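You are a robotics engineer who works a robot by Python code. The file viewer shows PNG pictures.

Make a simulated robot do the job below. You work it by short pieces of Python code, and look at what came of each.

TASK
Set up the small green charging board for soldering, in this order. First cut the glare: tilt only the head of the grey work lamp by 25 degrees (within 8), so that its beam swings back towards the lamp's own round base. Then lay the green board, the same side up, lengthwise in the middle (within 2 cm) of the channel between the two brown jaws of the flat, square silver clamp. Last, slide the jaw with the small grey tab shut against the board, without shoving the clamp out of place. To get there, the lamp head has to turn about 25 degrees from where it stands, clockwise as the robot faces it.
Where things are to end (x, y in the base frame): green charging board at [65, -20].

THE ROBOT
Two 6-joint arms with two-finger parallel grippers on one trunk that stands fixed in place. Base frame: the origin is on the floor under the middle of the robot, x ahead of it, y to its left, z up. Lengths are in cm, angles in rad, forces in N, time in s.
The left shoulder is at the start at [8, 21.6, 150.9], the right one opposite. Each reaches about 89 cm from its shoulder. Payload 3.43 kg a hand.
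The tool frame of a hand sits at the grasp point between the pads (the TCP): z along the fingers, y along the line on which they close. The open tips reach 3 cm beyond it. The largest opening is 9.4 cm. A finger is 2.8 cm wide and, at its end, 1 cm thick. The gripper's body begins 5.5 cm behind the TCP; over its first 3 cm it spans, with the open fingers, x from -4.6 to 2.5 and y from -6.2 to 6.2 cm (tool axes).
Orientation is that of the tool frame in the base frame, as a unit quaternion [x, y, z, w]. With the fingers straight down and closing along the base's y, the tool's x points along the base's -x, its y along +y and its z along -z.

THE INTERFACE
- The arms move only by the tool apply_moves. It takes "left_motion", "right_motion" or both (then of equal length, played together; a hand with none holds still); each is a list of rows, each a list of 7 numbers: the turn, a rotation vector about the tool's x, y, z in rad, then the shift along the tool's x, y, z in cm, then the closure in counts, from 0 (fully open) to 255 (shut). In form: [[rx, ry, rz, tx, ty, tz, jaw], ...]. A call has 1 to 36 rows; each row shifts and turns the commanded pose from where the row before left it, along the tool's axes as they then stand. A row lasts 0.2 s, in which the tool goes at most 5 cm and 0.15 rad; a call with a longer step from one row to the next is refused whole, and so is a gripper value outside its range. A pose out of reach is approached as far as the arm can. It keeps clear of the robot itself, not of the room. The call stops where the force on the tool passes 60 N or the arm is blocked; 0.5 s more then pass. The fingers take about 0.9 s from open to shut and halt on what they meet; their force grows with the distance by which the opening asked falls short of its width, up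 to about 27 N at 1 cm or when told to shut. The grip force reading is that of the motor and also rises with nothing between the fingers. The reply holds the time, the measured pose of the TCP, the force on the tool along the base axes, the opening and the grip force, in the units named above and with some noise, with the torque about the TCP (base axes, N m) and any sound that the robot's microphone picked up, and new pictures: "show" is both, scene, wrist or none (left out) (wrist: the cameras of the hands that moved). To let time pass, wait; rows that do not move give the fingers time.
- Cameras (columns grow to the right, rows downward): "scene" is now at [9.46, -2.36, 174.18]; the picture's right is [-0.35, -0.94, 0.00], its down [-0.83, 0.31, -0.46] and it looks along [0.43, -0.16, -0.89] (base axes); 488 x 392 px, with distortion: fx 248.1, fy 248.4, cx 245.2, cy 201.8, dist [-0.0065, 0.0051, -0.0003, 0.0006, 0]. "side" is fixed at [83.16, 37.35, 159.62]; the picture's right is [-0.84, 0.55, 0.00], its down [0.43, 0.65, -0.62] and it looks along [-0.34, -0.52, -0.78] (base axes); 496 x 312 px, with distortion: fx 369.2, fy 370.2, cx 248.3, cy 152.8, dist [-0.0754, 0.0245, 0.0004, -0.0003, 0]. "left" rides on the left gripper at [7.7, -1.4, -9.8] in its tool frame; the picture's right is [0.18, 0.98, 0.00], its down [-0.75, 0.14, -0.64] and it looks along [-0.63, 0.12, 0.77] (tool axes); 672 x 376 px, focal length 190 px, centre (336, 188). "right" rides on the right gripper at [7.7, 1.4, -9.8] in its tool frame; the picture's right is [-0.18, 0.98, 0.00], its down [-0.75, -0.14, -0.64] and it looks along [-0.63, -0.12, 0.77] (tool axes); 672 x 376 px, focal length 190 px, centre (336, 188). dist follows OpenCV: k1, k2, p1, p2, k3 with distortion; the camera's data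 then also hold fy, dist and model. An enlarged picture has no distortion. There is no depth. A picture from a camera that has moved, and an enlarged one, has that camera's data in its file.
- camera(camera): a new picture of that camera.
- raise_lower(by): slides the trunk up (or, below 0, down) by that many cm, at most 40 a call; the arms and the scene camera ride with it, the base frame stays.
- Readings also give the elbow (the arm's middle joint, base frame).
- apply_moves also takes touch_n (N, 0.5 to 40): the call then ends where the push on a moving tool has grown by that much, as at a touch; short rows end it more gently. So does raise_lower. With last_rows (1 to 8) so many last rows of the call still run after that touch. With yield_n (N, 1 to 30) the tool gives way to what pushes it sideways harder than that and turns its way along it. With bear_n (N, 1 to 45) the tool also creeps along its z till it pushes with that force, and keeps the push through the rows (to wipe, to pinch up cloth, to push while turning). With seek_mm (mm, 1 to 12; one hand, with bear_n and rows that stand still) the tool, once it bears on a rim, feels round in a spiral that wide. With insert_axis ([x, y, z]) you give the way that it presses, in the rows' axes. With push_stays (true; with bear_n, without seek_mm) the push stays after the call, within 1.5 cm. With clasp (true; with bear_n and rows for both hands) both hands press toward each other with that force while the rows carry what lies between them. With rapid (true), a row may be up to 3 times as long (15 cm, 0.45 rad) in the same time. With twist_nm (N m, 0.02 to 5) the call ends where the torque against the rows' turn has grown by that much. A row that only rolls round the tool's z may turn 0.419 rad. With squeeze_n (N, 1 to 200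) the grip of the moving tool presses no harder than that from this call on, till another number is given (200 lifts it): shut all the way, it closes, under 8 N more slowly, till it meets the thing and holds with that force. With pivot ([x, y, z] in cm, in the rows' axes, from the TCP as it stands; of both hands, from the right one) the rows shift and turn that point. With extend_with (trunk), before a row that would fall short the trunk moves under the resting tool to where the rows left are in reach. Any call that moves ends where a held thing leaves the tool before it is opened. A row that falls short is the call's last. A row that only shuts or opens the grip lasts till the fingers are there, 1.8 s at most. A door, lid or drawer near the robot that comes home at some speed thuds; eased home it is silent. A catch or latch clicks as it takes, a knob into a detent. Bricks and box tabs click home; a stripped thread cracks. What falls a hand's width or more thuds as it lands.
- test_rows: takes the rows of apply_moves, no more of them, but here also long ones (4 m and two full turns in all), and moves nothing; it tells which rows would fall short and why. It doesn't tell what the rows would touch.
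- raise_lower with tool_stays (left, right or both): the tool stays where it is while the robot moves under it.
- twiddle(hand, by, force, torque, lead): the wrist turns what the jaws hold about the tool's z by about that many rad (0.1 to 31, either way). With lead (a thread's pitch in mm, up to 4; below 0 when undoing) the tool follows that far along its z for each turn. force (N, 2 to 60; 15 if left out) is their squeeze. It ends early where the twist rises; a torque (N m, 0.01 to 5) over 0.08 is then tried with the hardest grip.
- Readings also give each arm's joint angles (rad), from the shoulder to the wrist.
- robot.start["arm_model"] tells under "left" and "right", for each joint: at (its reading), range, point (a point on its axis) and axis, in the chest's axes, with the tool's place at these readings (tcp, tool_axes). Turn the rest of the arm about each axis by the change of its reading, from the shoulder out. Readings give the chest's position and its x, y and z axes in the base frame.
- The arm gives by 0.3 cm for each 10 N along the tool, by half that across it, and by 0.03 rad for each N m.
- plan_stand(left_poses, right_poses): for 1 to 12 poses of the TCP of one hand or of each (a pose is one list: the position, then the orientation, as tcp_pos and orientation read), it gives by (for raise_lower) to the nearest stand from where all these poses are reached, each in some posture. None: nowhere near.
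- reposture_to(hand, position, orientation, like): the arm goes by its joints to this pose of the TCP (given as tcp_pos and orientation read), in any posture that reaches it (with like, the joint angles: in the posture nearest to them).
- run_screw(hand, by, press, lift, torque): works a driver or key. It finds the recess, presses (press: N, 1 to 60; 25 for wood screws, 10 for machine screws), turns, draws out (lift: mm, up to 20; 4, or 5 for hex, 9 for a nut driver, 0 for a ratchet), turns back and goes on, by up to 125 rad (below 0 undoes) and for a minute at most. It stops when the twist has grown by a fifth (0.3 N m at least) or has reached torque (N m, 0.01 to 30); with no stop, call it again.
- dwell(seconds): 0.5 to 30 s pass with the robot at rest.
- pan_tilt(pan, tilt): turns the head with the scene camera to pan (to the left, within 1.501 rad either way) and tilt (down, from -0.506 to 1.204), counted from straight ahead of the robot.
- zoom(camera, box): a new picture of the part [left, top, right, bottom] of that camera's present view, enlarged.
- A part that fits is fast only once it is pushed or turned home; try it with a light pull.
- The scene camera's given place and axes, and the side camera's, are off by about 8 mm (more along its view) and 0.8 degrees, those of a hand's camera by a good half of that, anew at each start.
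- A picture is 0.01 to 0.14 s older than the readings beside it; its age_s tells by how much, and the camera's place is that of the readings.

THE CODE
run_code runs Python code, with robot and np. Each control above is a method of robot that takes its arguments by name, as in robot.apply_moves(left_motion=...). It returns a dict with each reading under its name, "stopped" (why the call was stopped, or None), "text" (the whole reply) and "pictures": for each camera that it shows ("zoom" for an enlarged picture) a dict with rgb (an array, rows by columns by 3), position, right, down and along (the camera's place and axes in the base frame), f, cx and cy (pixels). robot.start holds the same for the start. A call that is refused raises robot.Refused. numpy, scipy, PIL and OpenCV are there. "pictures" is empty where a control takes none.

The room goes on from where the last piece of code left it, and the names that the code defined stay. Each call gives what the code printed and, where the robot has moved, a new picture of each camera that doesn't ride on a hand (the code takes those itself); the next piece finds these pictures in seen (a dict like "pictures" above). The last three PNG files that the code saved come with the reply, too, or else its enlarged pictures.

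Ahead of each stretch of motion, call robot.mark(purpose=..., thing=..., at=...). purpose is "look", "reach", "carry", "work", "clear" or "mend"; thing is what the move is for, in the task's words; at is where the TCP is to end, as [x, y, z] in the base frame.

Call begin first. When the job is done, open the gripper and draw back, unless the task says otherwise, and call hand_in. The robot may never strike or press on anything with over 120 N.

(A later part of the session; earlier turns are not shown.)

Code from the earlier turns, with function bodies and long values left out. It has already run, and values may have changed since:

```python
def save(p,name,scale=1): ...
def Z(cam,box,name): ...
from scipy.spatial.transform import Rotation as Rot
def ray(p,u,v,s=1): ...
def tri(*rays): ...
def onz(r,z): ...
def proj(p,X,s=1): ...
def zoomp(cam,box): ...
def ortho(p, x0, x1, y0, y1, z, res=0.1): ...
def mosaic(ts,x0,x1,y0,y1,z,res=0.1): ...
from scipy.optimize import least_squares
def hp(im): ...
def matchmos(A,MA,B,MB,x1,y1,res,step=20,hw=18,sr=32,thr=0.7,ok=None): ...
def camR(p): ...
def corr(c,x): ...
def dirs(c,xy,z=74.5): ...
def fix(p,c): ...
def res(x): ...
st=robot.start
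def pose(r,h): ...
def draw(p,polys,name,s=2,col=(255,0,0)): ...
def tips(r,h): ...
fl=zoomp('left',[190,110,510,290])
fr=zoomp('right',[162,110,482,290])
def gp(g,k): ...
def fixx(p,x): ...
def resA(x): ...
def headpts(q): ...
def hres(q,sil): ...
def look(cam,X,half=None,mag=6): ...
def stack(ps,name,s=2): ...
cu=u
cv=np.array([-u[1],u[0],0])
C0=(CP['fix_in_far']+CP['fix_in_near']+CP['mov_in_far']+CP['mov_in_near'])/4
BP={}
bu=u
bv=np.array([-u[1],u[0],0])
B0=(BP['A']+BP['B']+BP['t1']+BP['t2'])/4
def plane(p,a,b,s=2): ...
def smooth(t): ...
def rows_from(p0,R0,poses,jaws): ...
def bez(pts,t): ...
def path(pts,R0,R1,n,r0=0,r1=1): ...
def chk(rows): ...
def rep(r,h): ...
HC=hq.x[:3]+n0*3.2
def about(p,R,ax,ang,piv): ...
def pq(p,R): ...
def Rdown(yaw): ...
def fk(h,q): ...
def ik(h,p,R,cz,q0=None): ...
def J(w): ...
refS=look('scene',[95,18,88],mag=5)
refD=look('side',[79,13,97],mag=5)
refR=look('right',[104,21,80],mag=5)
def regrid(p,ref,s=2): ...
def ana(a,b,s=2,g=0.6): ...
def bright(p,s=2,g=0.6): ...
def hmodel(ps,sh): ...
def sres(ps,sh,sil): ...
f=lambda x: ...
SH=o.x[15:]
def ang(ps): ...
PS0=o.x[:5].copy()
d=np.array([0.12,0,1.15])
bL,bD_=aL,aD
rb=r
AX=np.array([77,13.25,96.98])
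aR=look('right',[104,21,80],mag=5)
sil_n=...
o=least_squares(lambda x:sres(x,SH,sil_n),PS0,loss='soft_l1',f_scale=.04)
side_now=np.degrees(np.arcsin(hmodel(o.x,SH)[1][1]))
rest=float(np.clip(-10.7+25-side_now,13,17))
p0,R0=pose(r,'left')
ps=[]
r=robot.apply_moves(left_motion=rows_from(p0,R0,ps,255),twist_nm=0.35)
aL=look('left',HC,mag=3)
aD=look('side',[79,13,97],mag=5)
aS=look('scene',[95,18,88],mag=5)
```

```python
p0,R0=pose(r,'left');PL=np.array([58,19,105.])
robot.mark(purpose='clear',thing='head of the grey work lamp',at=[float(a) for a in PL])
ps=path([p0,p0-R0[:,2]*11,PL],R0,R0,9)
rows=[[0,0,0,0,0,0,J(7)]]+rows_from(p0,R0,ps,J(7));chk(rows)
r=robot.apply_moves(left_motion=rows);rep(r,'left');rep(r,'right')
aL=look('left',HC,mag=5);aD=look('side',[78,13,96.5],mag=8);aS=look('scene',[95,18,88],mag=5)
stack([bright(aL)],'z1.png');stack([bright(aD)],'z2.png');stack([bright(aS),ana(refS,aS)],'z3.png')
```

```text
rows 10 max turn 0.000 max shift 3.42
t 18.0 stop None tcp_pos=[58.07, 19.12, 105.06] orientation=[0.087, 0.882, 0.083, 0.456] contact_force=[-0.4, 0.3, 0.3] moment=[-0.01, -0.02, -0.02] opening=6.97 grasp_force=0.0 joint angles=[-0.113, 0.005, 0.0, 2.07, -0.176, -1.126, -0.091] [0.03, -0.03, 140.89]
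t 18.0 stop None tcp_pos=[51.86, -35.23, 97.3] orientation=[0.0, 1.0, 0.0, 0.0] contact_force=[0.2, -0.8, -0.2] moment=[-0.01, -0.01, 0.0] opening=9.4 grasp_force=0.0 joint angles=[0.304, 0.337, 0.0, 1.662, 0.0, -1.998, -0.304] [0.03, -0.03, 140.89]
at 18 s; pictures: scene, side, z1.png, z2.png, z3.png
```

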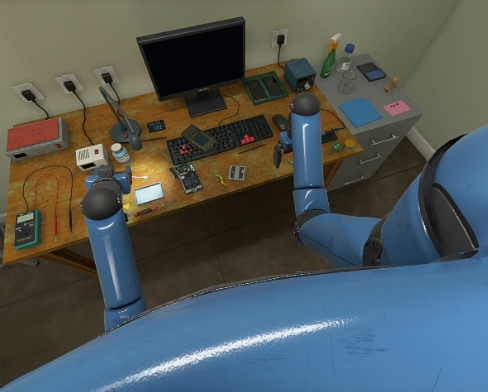

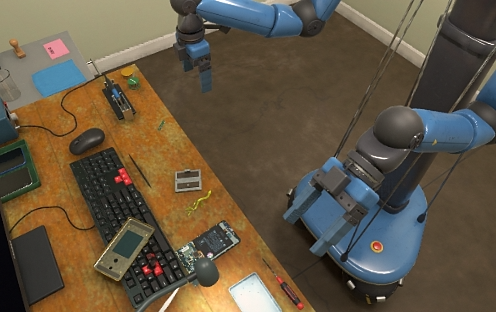

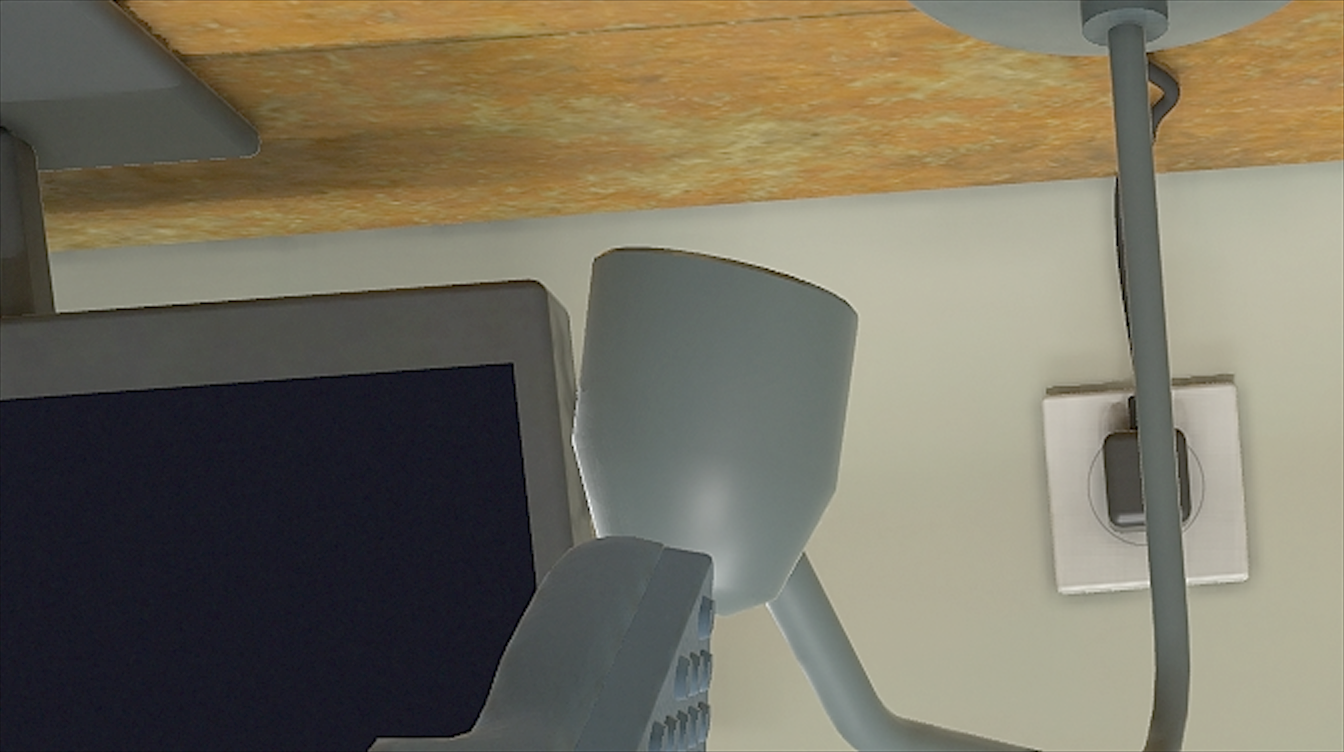

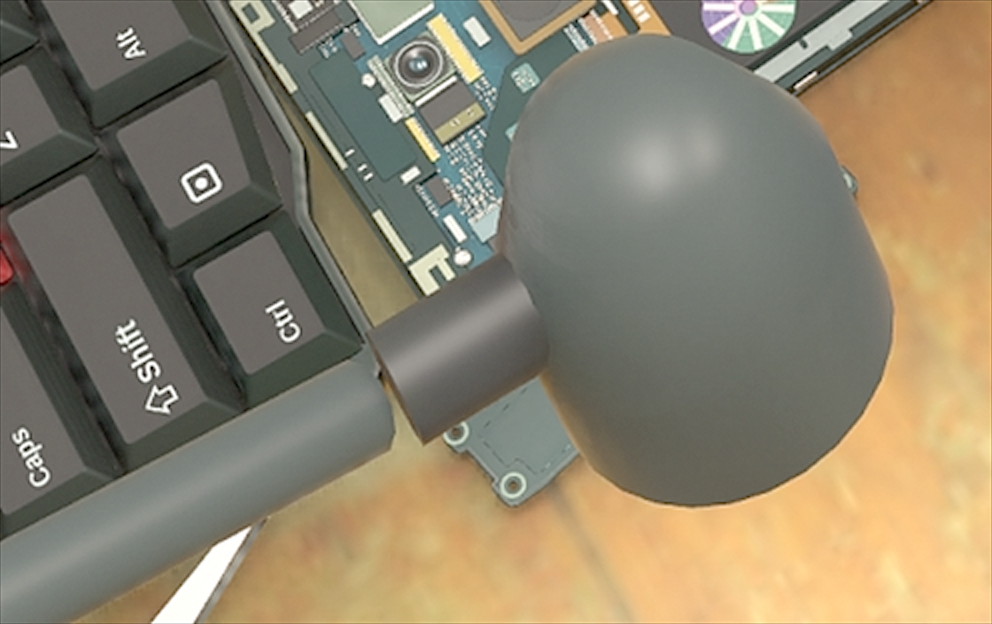

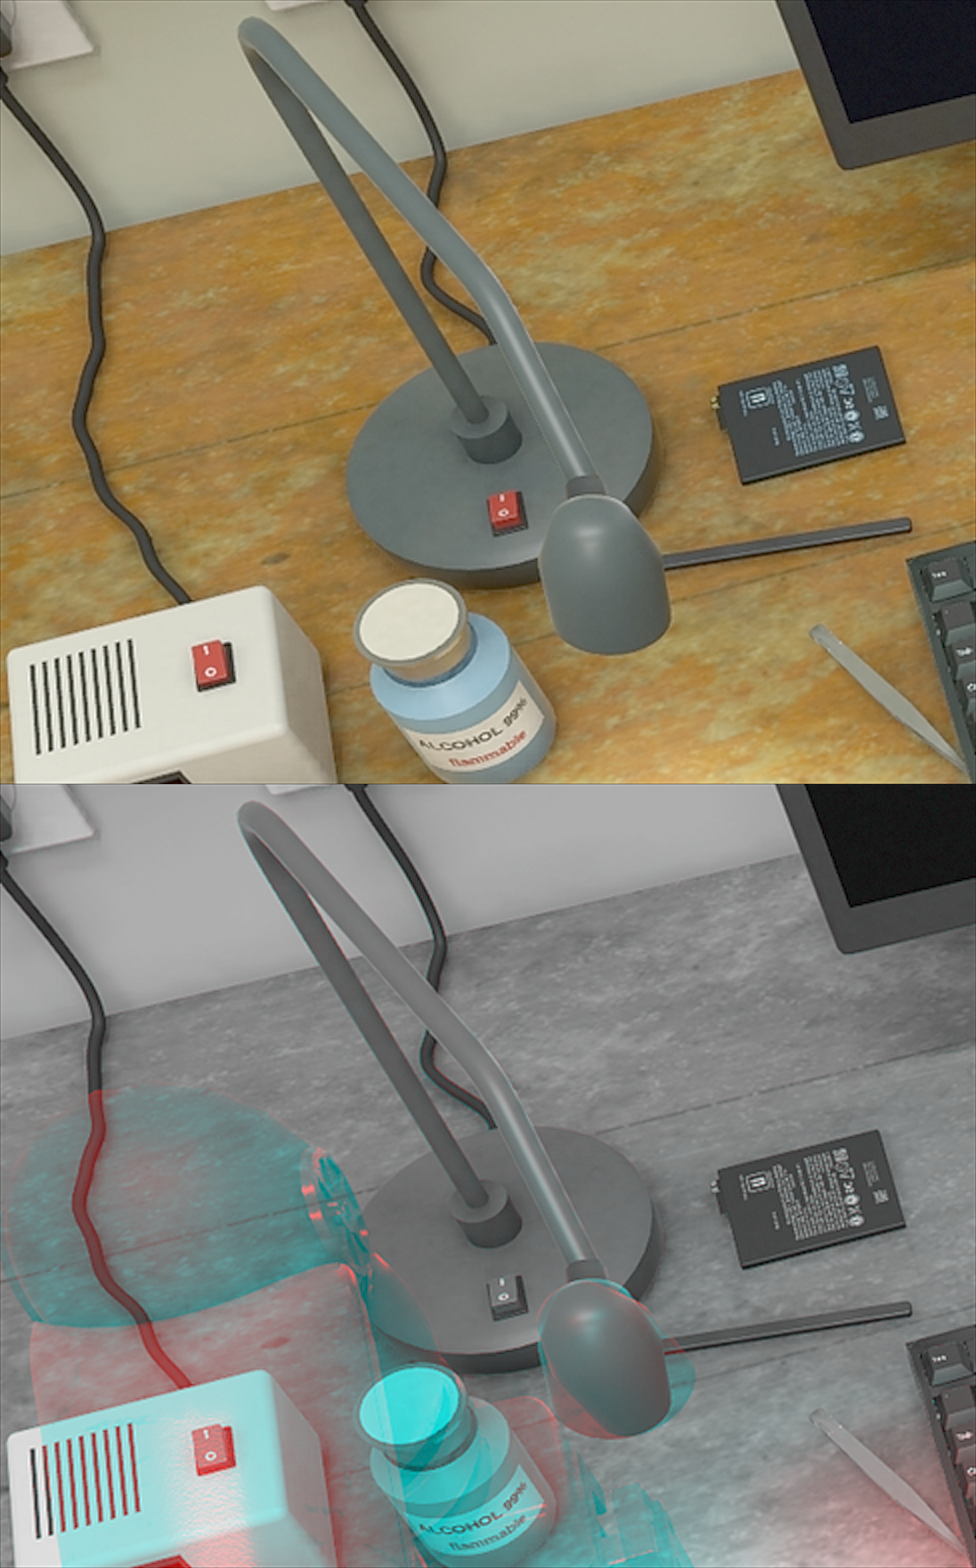

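```python
sil_n=[(aL,[(594,260),(612,249),(650,247),(720,257),(790,276),(840,297),(857,317),(847,400),(836,488),(803,551),(770,600),(730,613),(585,340),(573,436),(585,490)]),
 (aD,[(650,33),(700,45),(760,75),(810,115),(850,190),(885,275),(893,330),(875,395),(830,455),(760,495),(690,506),(630,493),(585,460),(548,390),(503,210),(515,130),(550,76),(600,44)]),
 (aS,[(590,493),(625,503),(645,530),(660,560),(670,610),(660,637),(615,654),(570,647),(552,625),(540,570),(546,530),(560,505)])]
o=least_squares(lambda x:sres(x,SH,sil_n),np.r_[75.8,13.8,94.5,-.05,.25],loss='soft_l1',f_scale=.04);print(ang(o.x),o.fun.std())
PS1=o.x;turned=np.degrees(np.arccos(hmodel(PS1,SH)[1]@hmodel(PS0,SH)[1]));print('turned',turned)
lampD=aD
assert abs(turned-25)<4
GB=B0-0.7*bu+0.075*bv;RB=Rdown(40.3);PB=np.array([GB[0],GB[1],79.9]);print(GB)
robot.mark(purpose='reach',thing='green charging board',at=[float(GB[0]),float(GB[1]),77.9])
r=robot.raise_lower(by=-12);rep(r,'right')
p0,R0=pose(r,'right')
ps=path([p0,[PB[0],PB[1],85],PB],R0,RB,10,0,0.9)
rows=rows_from(p0,R0,ps,[J(9.4-6.8*smooth(min(1,(i+1)/8))) for i in range(10)]);chk(rows)
print(robot.test_rows(right_motion=rows)['text'])
r=robot.apply_moves(right_motion=rows);rep(r,'right')
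def boardpoly(): return [[BP[k] for k in('A','B','C','t1','t2','E','F','G','A')]]
bR=look('right',GB,mag=4);bD2=look('side',GB+[0,0,1],mag=8)
draw(bR,boardpoly()+tips(r,'right'),'z1.png');draw(bD2,boardpoly()+tips(r,'right'),'z2.png')
```

```text
('rim', array([75.836, 13.813, 94.469]), 'pitch -3.7 side 13.8') 0.02609257749369399
turned 24.644463999232162
[ 61.728 -44.081  74.995]
t 20.1 stop None tcp_pos=[51.75, -35.38, 85.21] orientation=[0.0, 1.0, 0.0, 0.0] contact_force=[0.5, -0.2, 0.6] moment=[0.03, -0.01, 0.0] opening=9.4 grasp_force=0.2 joint angles=[0.304, 0.337, 0.0, 1.66, 0.0, -1.997, -0.304] [-0.01, 0.0, 128.95]
rows 10 max turn 0.117 max shift 2.61
every row is in reach
t 22.3 stop None tcp_pos=[61.72, -43.9, 79.83] orientation=[-0.344, 0.939, 0.0, -0.001] contact_force=[-0.2, 0.5, 1.0] moment=[0.01, 0.01, -0.01] opening=2.64 grasp_force=0.0 joint angles=[0.393, 0.709, 0.0, 0.873, -0.002, -1.581, -1.098] [0.02, -0.01, 128.94]
at 22 s; pictures: scene, side, z1.png, z2.png
```

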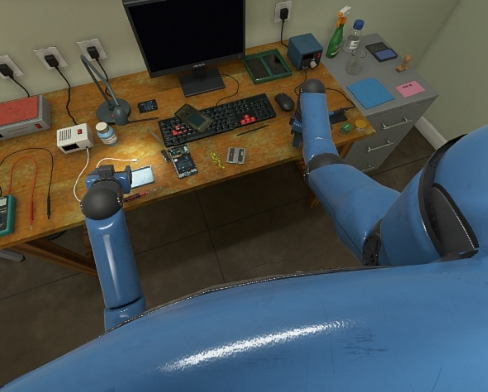

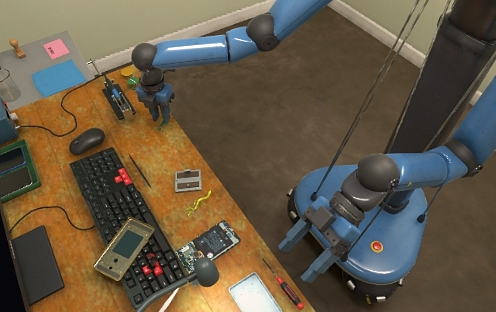

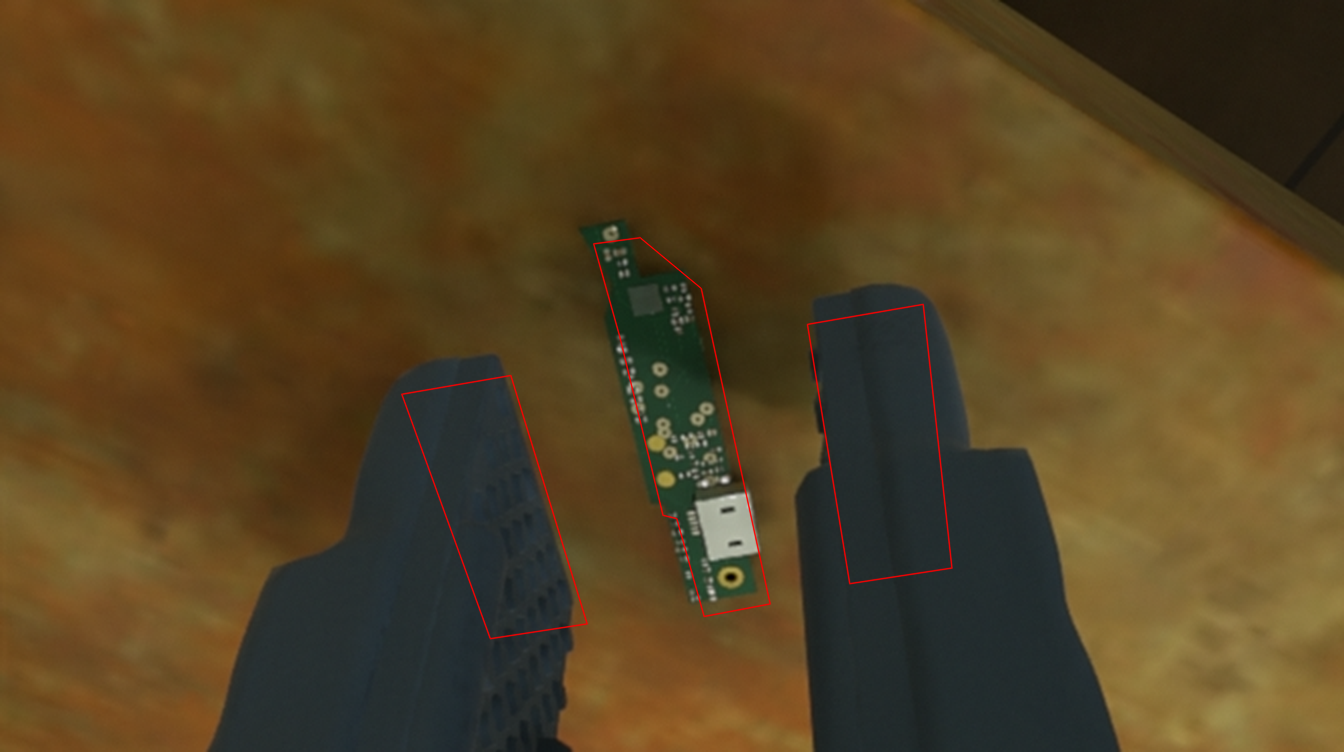

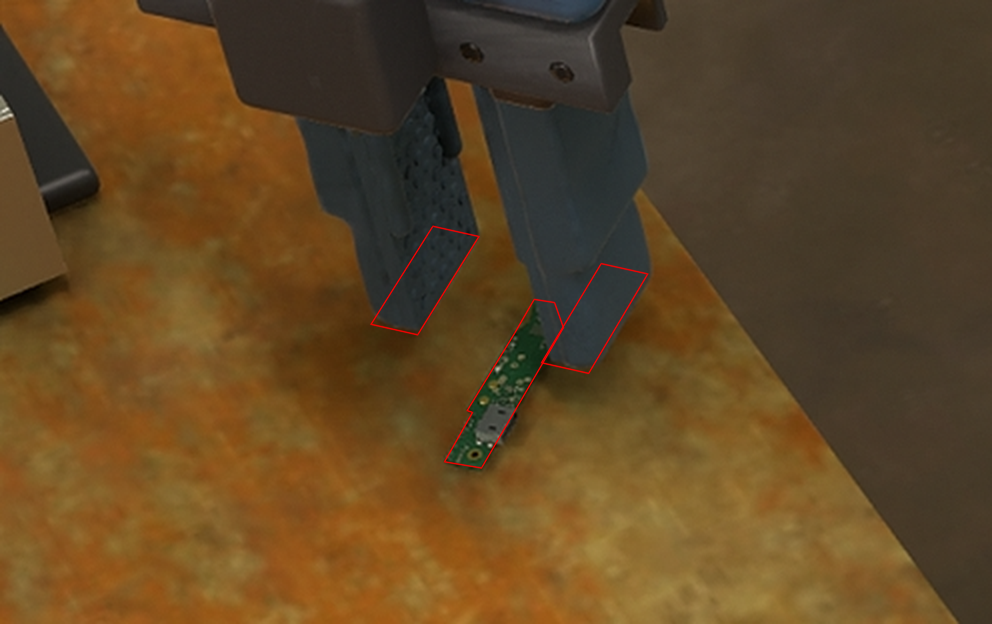

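```python
TC={}
for h,p in(('left',fl),('right',fr)):
    o,R=pose(st,h);q=fix(p,h);TC[h]=(R.T@(q['position']-o),R.T@camR(q))
def onhand(p,h,o,R):
    q=dict(p);q['position']=o+R@TC[h][0];q['right'],q['down'],q['along']=(R@TC[h][1]).T;return q
p0,R0=pose(r,'right');q=onhand(bR,'right',p0,R0)
off=[]
for k,uv in(('hole',(731,577)),('y1',(666,480)),('y2',(656,443)),('tailhole',(611,233))):
    off.append(onz(ray(q,*uv,2),75.0)-BP[k]);print(k,off[-1])
off=np.mean(off,0);off[2]=0
G=GB+off*0.7
zs_=[79.55,79.1,78.65,78.3,78.1,78.0,77.92,77.84,77.76,77.68,77.6,77.52]
ps=[(np.array([*(p0+(G-p0)*min(1,(i+1)/3))[:2],z]),RB) for i,z in enumerate(zs_)]
rows=rows_from(p0,R0,ps,J(2.1))
r=robot.apply_moves(right_motion=rows,touch_n=2.0);rep(r,'right')
bR=onhand(look('right',GB,mag=4),'right',*pose(r,'right'));bD2=look('side',GB+[0,0,1],mag=10)
draw(bR,boardpoly()+tips(r,'right'),'z1.png');stack([bright(bD2)],'z2.png')
```

```text
hole [ 0.104 -0.048 -0.027]
y1 [ 0.117 -0.045 -0.006]
y2 [ 0.097 -0.045  0.001]
tailhole [ 0.087 -0.055 -0.028]
t 24.6 stop stopped in row 9 (right hand): the force on the tool changed by as much as was asked; the commanded pose now lies on the row's line, as far along as the tool got tcp_pos=[61.85, -44.21, 77.97] orientation=[-0.344, 0.939, 0.0, -0.001] contact_force=[-0.7, -0.2, 0.0] moment=[0.02, 0.01, 0.03] opening=2.14 grasp_force=0.0 joint angles=[0.398, 0.733, 0.0, 0.766, -0.002, -1.499, -1.101] [-0.01, 0.0, 128.94]
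at 25 s; pictures: scene, side, z1.png, z2.png
```

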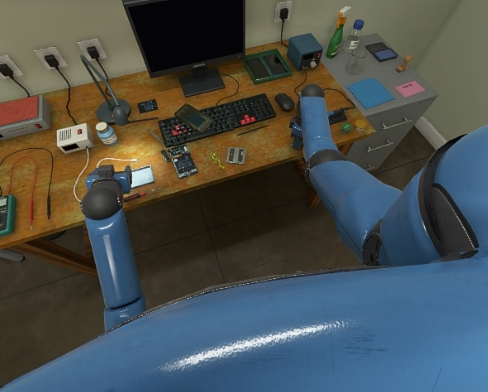

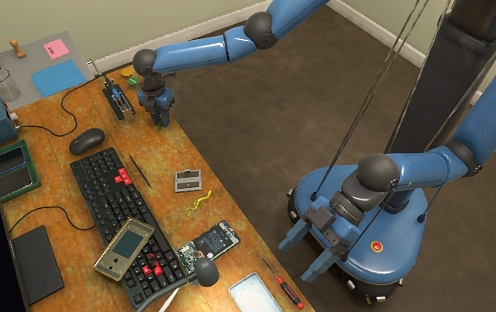

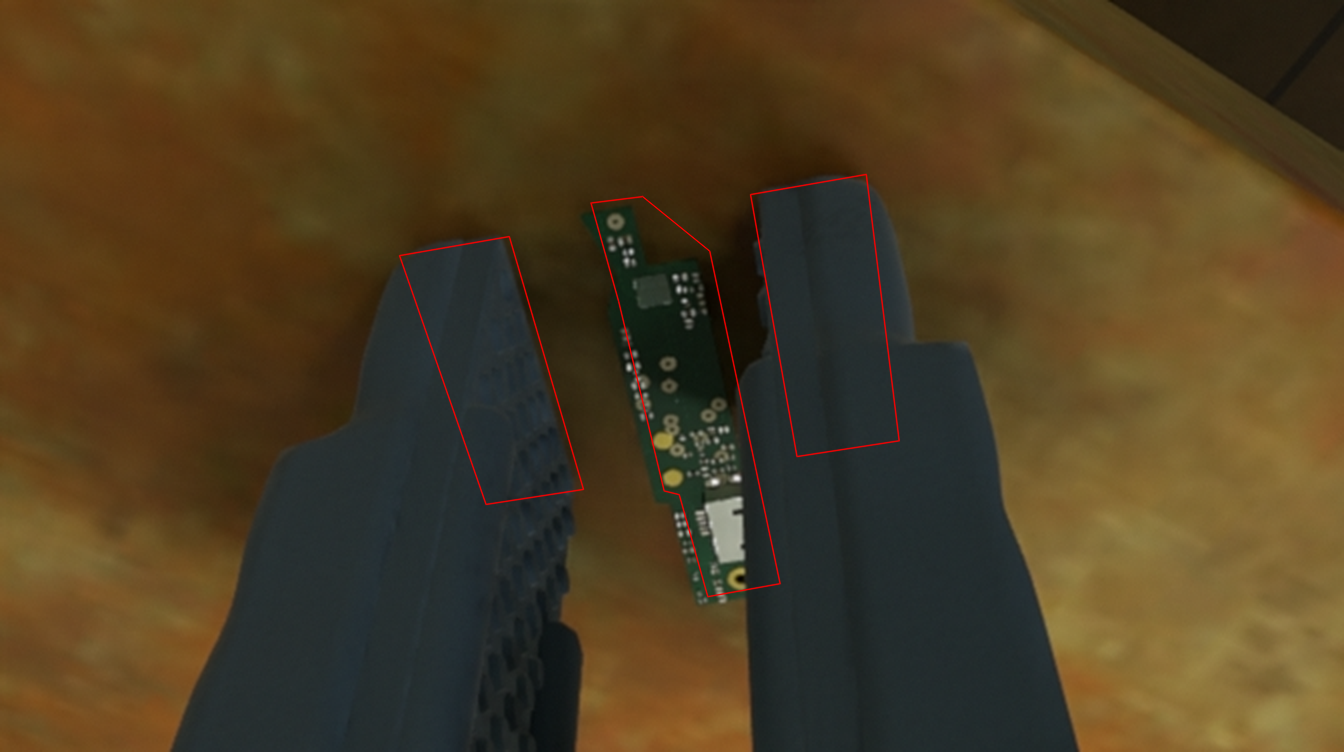

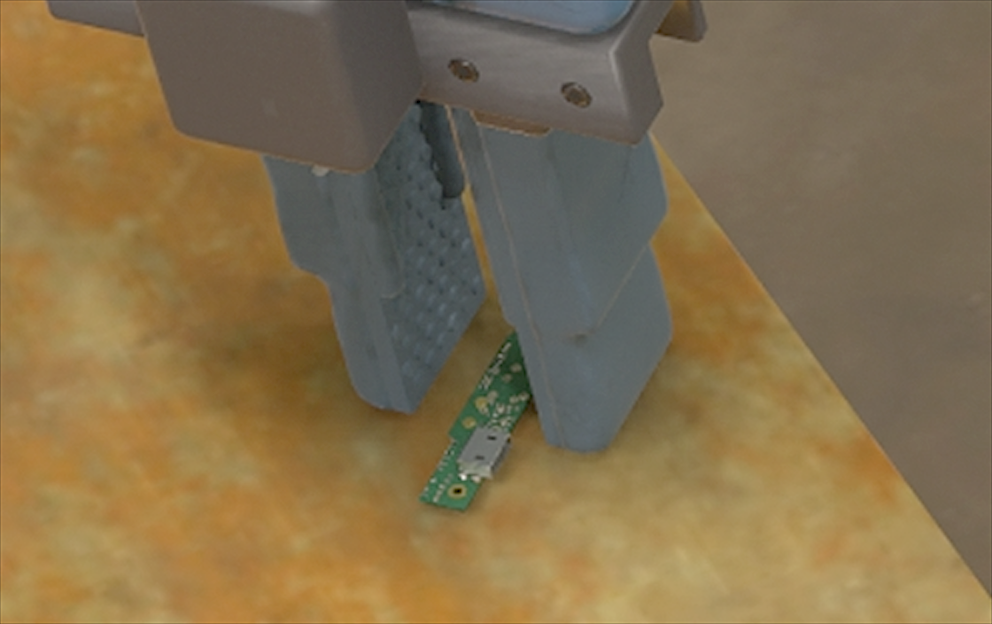

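```python
rt=r
r=robot.apply_moves(right_motion=[[0,0,0,0,0.05,0.05,J(1.6)],[0,0,0,0,0,0,255],[0,0,0,0,0,0,255]],squeeze_n=9);rep(r,'right')
rgb_=r
gR=onhand(look('right',GB,mag=4),'right',*pose(r,'right'));bD2=look('side',GB+[0,0,1],mag=10)
stack([bright(gR)],'z1.png');stack([bright(bD2)],'z2.png')
```

```text
t 26.2 stop None tcp_pos=[61.89, -44.23, 77.97] orientation=[-0.344, 0.939, 0.0, -0.001] contact_force=[-0.1, -0.5, 1.2] moment=[-0.03, 0.02, -0.04] opening=0.79 grasp_force=18.2 joint angles=[0.398, 0.735, 0.0, 0.763, -0.002, -1.499, -1.101] [0.0, -0.01, 128.94]
at 26 s; pictures: scene, side, z1.png, z2.png
```

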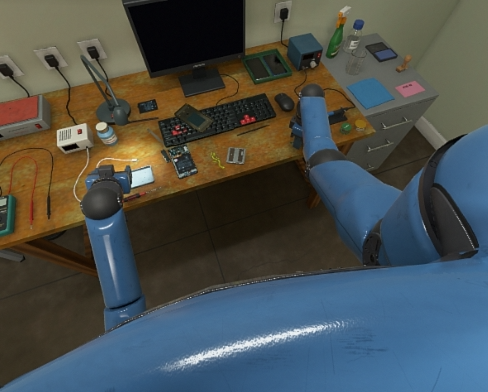

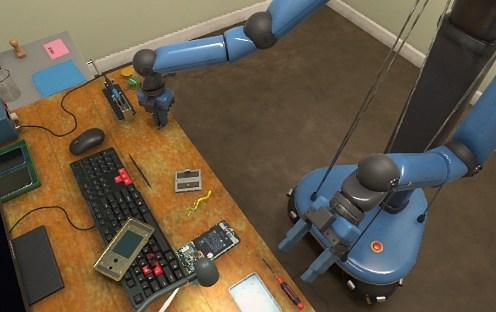

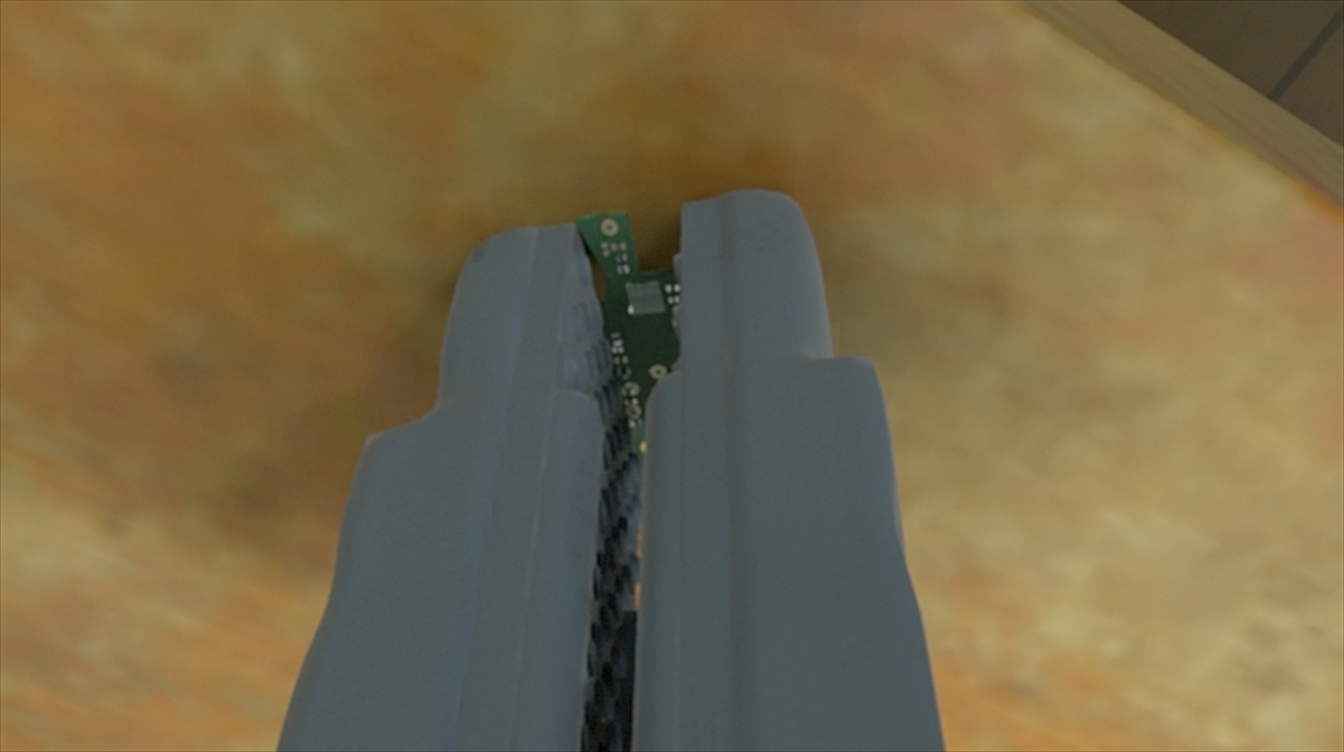

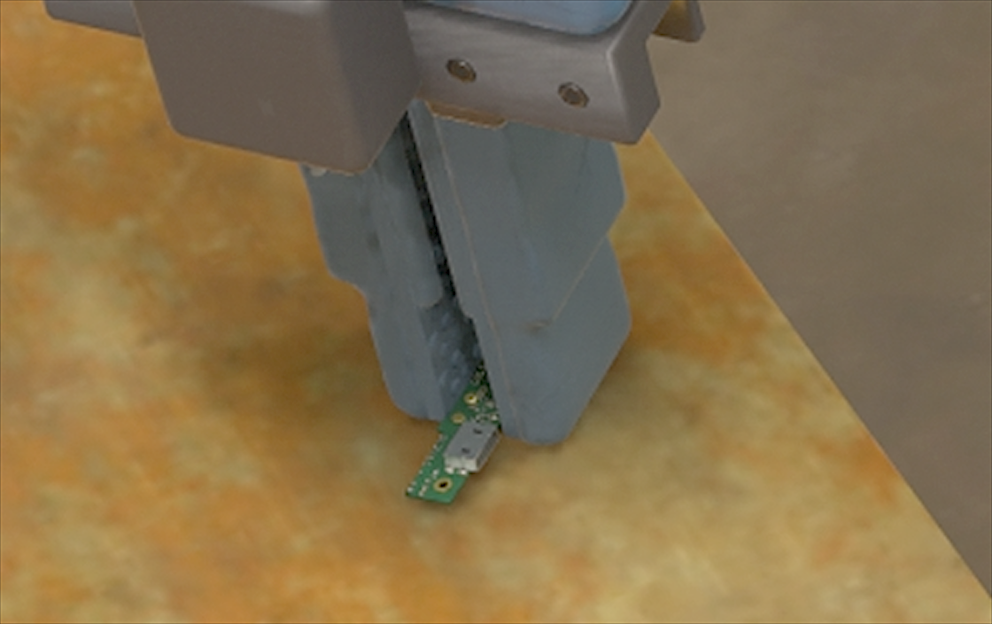

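```python
PC=C0-0.75*cu+0.03*cv;RC=Rdown(-26.1-1.0)
robot.mark(purpose='carry',thing='green charging board',at=[float(PC[0]),float(PC[1]),78.9])
p0,R0=pose(r,'right');PH=np.array([PC[0],PC[1],80.9])
ps=path([p0,p0+[0,0,3.5],p0+[0.5,0,6],PH+[0,0,2.5],PH+[0,0,1.5],PH],R0,RC,18,0.15,0.95)
for p,_ in ps: print(p,end=' ')
rows=rows_from(p0,R0,ps,255);chk(rows)
t=robot.test_rows(right_motion=rows)['text'];print(t);assert 'every row' in t
r=robot.apply_moves(right_motion=rows);rep(r,'right')
def cpt(u,v,z): return np.array([*(C0+u*cu+v*cv)[:2],z])
def rect(u0,u1,v0,v1,z): return [cpt(u0,v0,z),cpt(u1,v0,z),cpt(u1,v1,z),cpt(u0,v1,z),cpt(u0,v0,z)]
def clamp(s=0): return [rect(-3,3,.9,2.6,75.845),rect(-3,3,-2.6+s,-.9+s,75.845),rect(-.8,.8,-2.6+s,-2+s,77.25),rect(-3.6,3.6,-3.4,3.4,75.6)]
hR=onhand(look('right',PC+[0,0,1],mag=4),'right',*pose(r,'right'));hD=look('side',C0+[0,0,1],mag=8);hS=look('scene',C0+[0,0,1],mag=10)
stack([bright(hR),draw(hR,clamp()+tips(r,'right'),None)],'z1.png');stack([bright(hD),draw(hD,clamp()+tips(r,'right'),None)],'z2.png');stack([bright(hS)],'z3.png')
```

```text
[ 61.89  -44.23   78.125] [ 61.896 -44.221  78.558] [ 61.921 -44.141  79.204] [ 61.986 -43.823  79.983] [ 62.112 -43.007  80.804] [ 62.318 -41.429  81.572] [ 62.605 -38.951  82.205] [ 62.955 -35.663  82.646] [ 63.331 -31.893  82.873] [ 63.691 -28.124  82.893] [ 63.994 -24.836  82.741] [ 64.216 -22.358  82.468] [ 64.355 -20.779  82.126] [ 64.425 -19.963  81.765] [ 64.453 -19.646  81.428] [ 64.459 -19.566  81.151] [ 64.46  -19.557  80.966] [ 64.46  -19.557  80.9  ] rows 18 max turn 0.122 max shift 3.79
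every row is in reach
t 30.0 stop None tcp_pos=[64.41, -19.6, 80.89] orientation=[0.233, 0.973, 0.004, 0.001] contact_force=[-0.8, -0.6, 0.2] moment=[0.01, 0.0, -0.03] opening=0.79 grasp_force=17.2 joint angles=[-0.033, 0.63, 0.0, 1.047, 0.005, -1.672, 0.504] [0.02, 0.0, 128.94]
at 30 s; pictures: scene, side, z1.png, z2.png, z3.png
```

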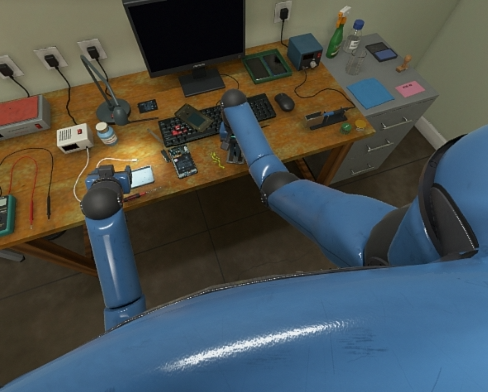

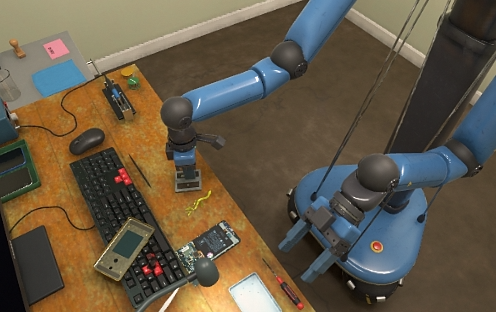

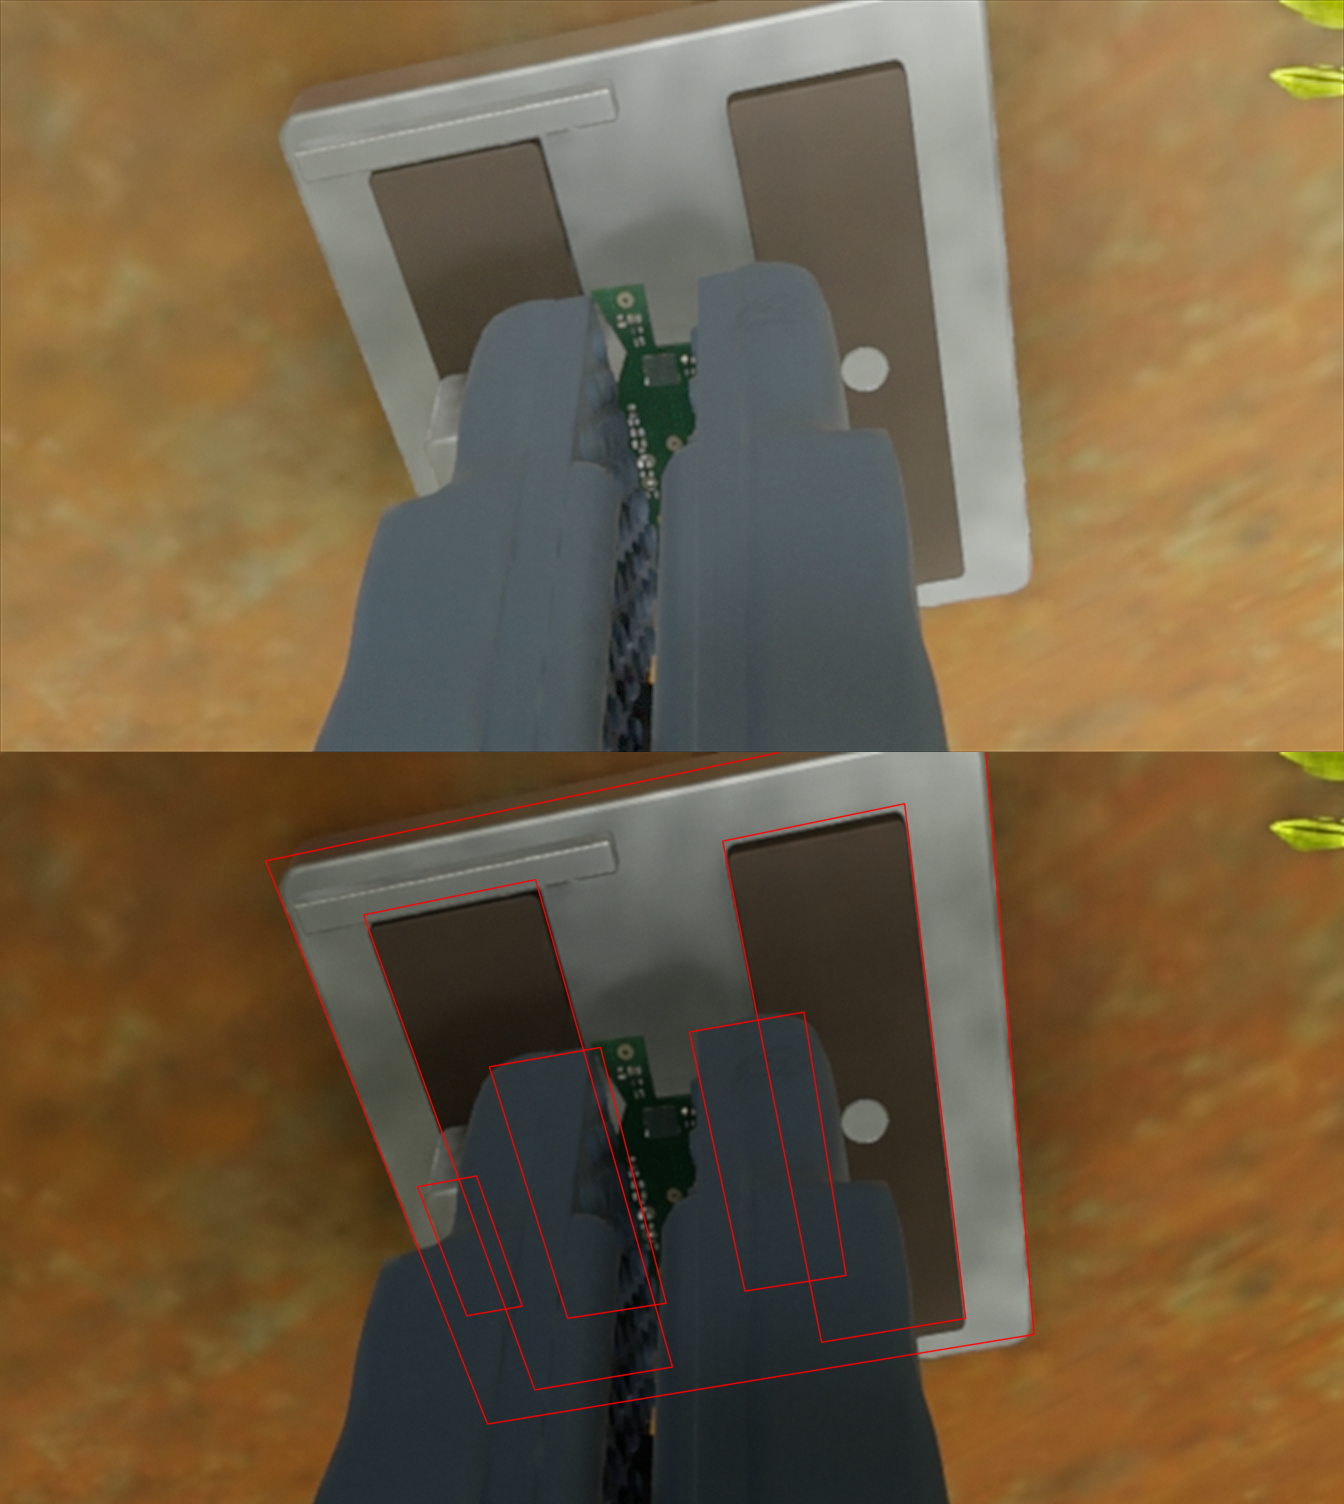

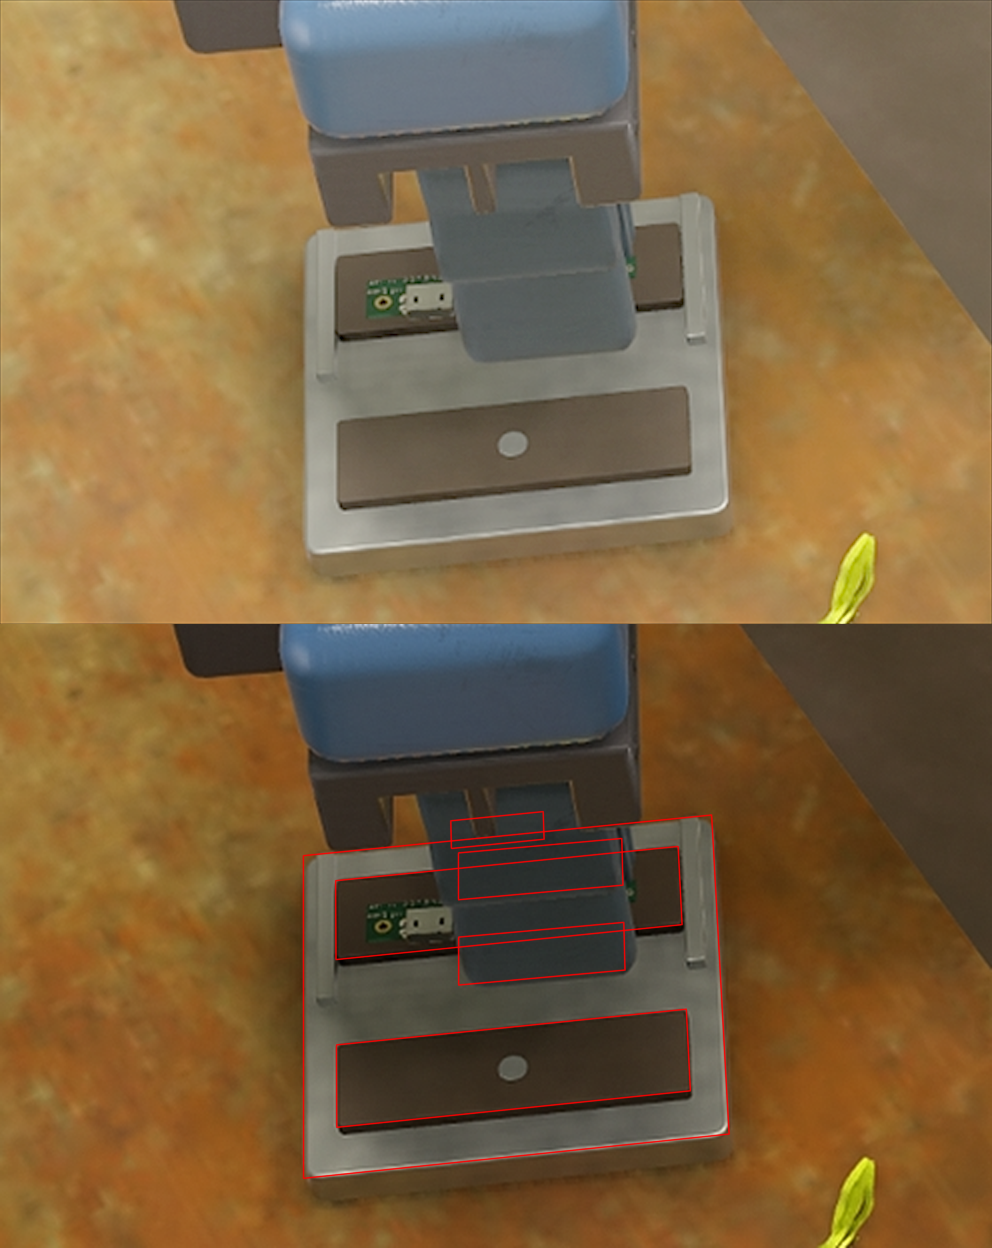

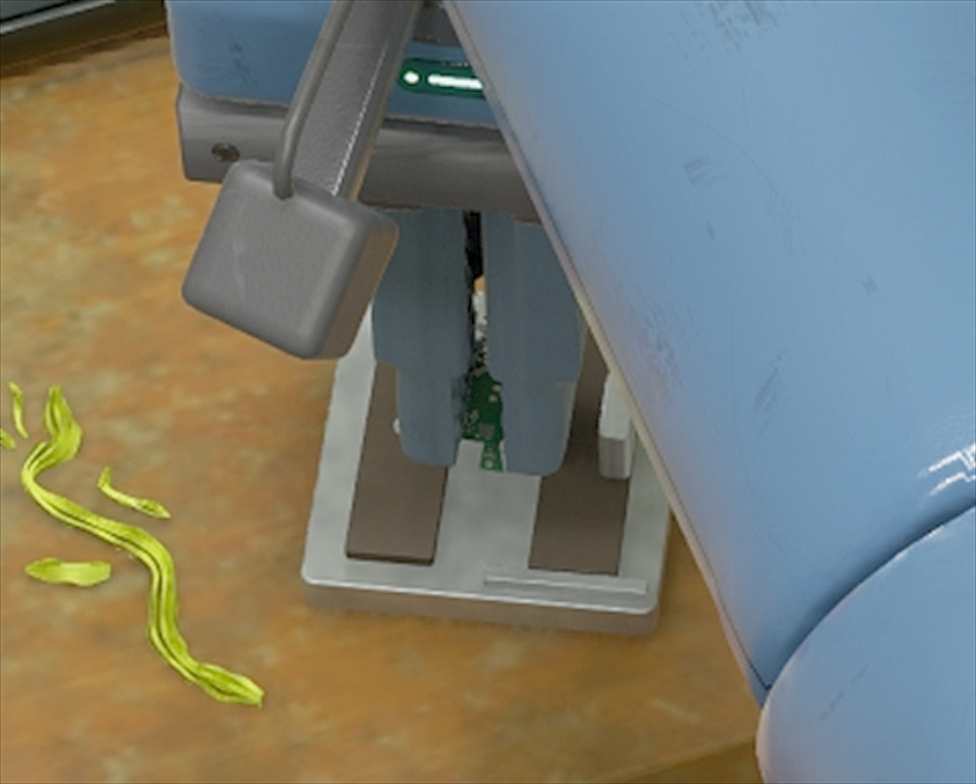

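```python
def cc(X): return np.array([(X-C0)@cu,(X-C0)@cv,X[2]])
p0,R0=pose(r,'right')
print('tcp',cc(p0),'tips',cc(p0+3*R0[:,2]))
for z in(77.95,78.1):
    print('tail R',cc(onz(ray(hR,625,300,2),z)),'tail S',cc(onz(ray(hS,488,464,2),z)),'hole D',cc(onz(ray(hD,382,302,2),z)),'tail D',cc(onz(ray(hD,631,268,2),z)))
print('clamp by R',cc(onz(ray(hR,865,369,2),75.88)),cc(onz(ray(hR,726,101,2),75.845)),cc(onz(ray(hR,540,141,2),75.845)))
print('clamp by S',cc(onz(ray(hS,433,558,2),75.845)),cc(onz(ray(hS,529,568,2),75.845)))
print('clamp by D',cc(onz(ray(hD,512,444,2),75.88)))
```

```text
tcp [-0.776 -0.031 80.89 ] tips [-0.775 -0.006 77.89 ]
tail R [-2.121 -0.17  77.95 ] tail S [-2.224 -0.113 77.95 ] hole D [ 1.905  0.027 77.95 ] tail D [-2.326 -0.161 77.95 ]
tail R [-2.194 -0.148 78.1  ] tail S [-2.337 -0.131 78.1  ] hole D [ 1.884  0.136 78.1  ] tail D [-2.339 -0.051 78.1  ]
clamp by R [ 0.169  1.804 75.88 ] [-2.88   0.912 75.845] [-2.862 -0.89  75.845]
clamp by S [-2.941  0.918 75.845] [-2.975 -0.919 75.845]
clamp by D [ 0.003  1.788 75.88 ]
at 30 s; pictures: none, as the robot has not moved
```

```python
RC=Rdown(-25.9);G=C0-0.72*cu+0.04*cv
zs_=[80.6,80.15,79.7,79.35,79.15,79.05,78.97,78.89,78.81,78.73,78.65]
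rv=Rot.from_matrix(RC@R0.T).as_rotvec()
ps=[(np.array([*(p0+(G-p0)*min(1,(i+1)/3))[:2],z]),Rot.from_rotvec(rv*min(1,(i+1)/3)).as_matrix()@R0) for i,z in enumerate(zs_)]
r=robot.apply_moves(right_motion=rows_from(p0,R0,ps,255),touch_n=2.0);rep(r,'right')
def views(r):
    global hR,hD,hS
    hR=onhand(look('right',C0+[0,0,0],mag=4),'right',*pose(r,'right'));hD=look('side',C0+[0,0,1],mag=8);hS=look('scene',C0+[0,0,1],mag=10)
    stack([bright(hR)],'z1.png');stack([bright(hD)],'z2.png');stack([bright(hS)],'z3.png')
    p,R=pose(r,'right');print('tcp',cc(p),'tips',cc(p+3*R[:,2]))
views(r)
```

```text
t 32.4 stop stopped in row 10 (right hand): the force on the tool changed by as much as was asked; the commanded pose now lies on the row's line, as far along as the tool got tcp_pos=[64.46, -19.5, 78.98] orientation=[0.224, 0.974, -0.004, 0.0] contact_force=[-0.1, -0.7, 0.7] moment=[0.01, 0.02, -0.02] opening=0.79 grasp_force=17.5 joint angles=[-0.04, 0.641, 0.0, 0.969, -0.009, -1.613, 0.492] [0.0, 0.0, 128.94]
tcp [-0.775  0.081 78.98 ] tips [-0.77   0.057 75.98 ]
at 32 s; pictures: scene, side, z1.png, z2.png, z3.png
```

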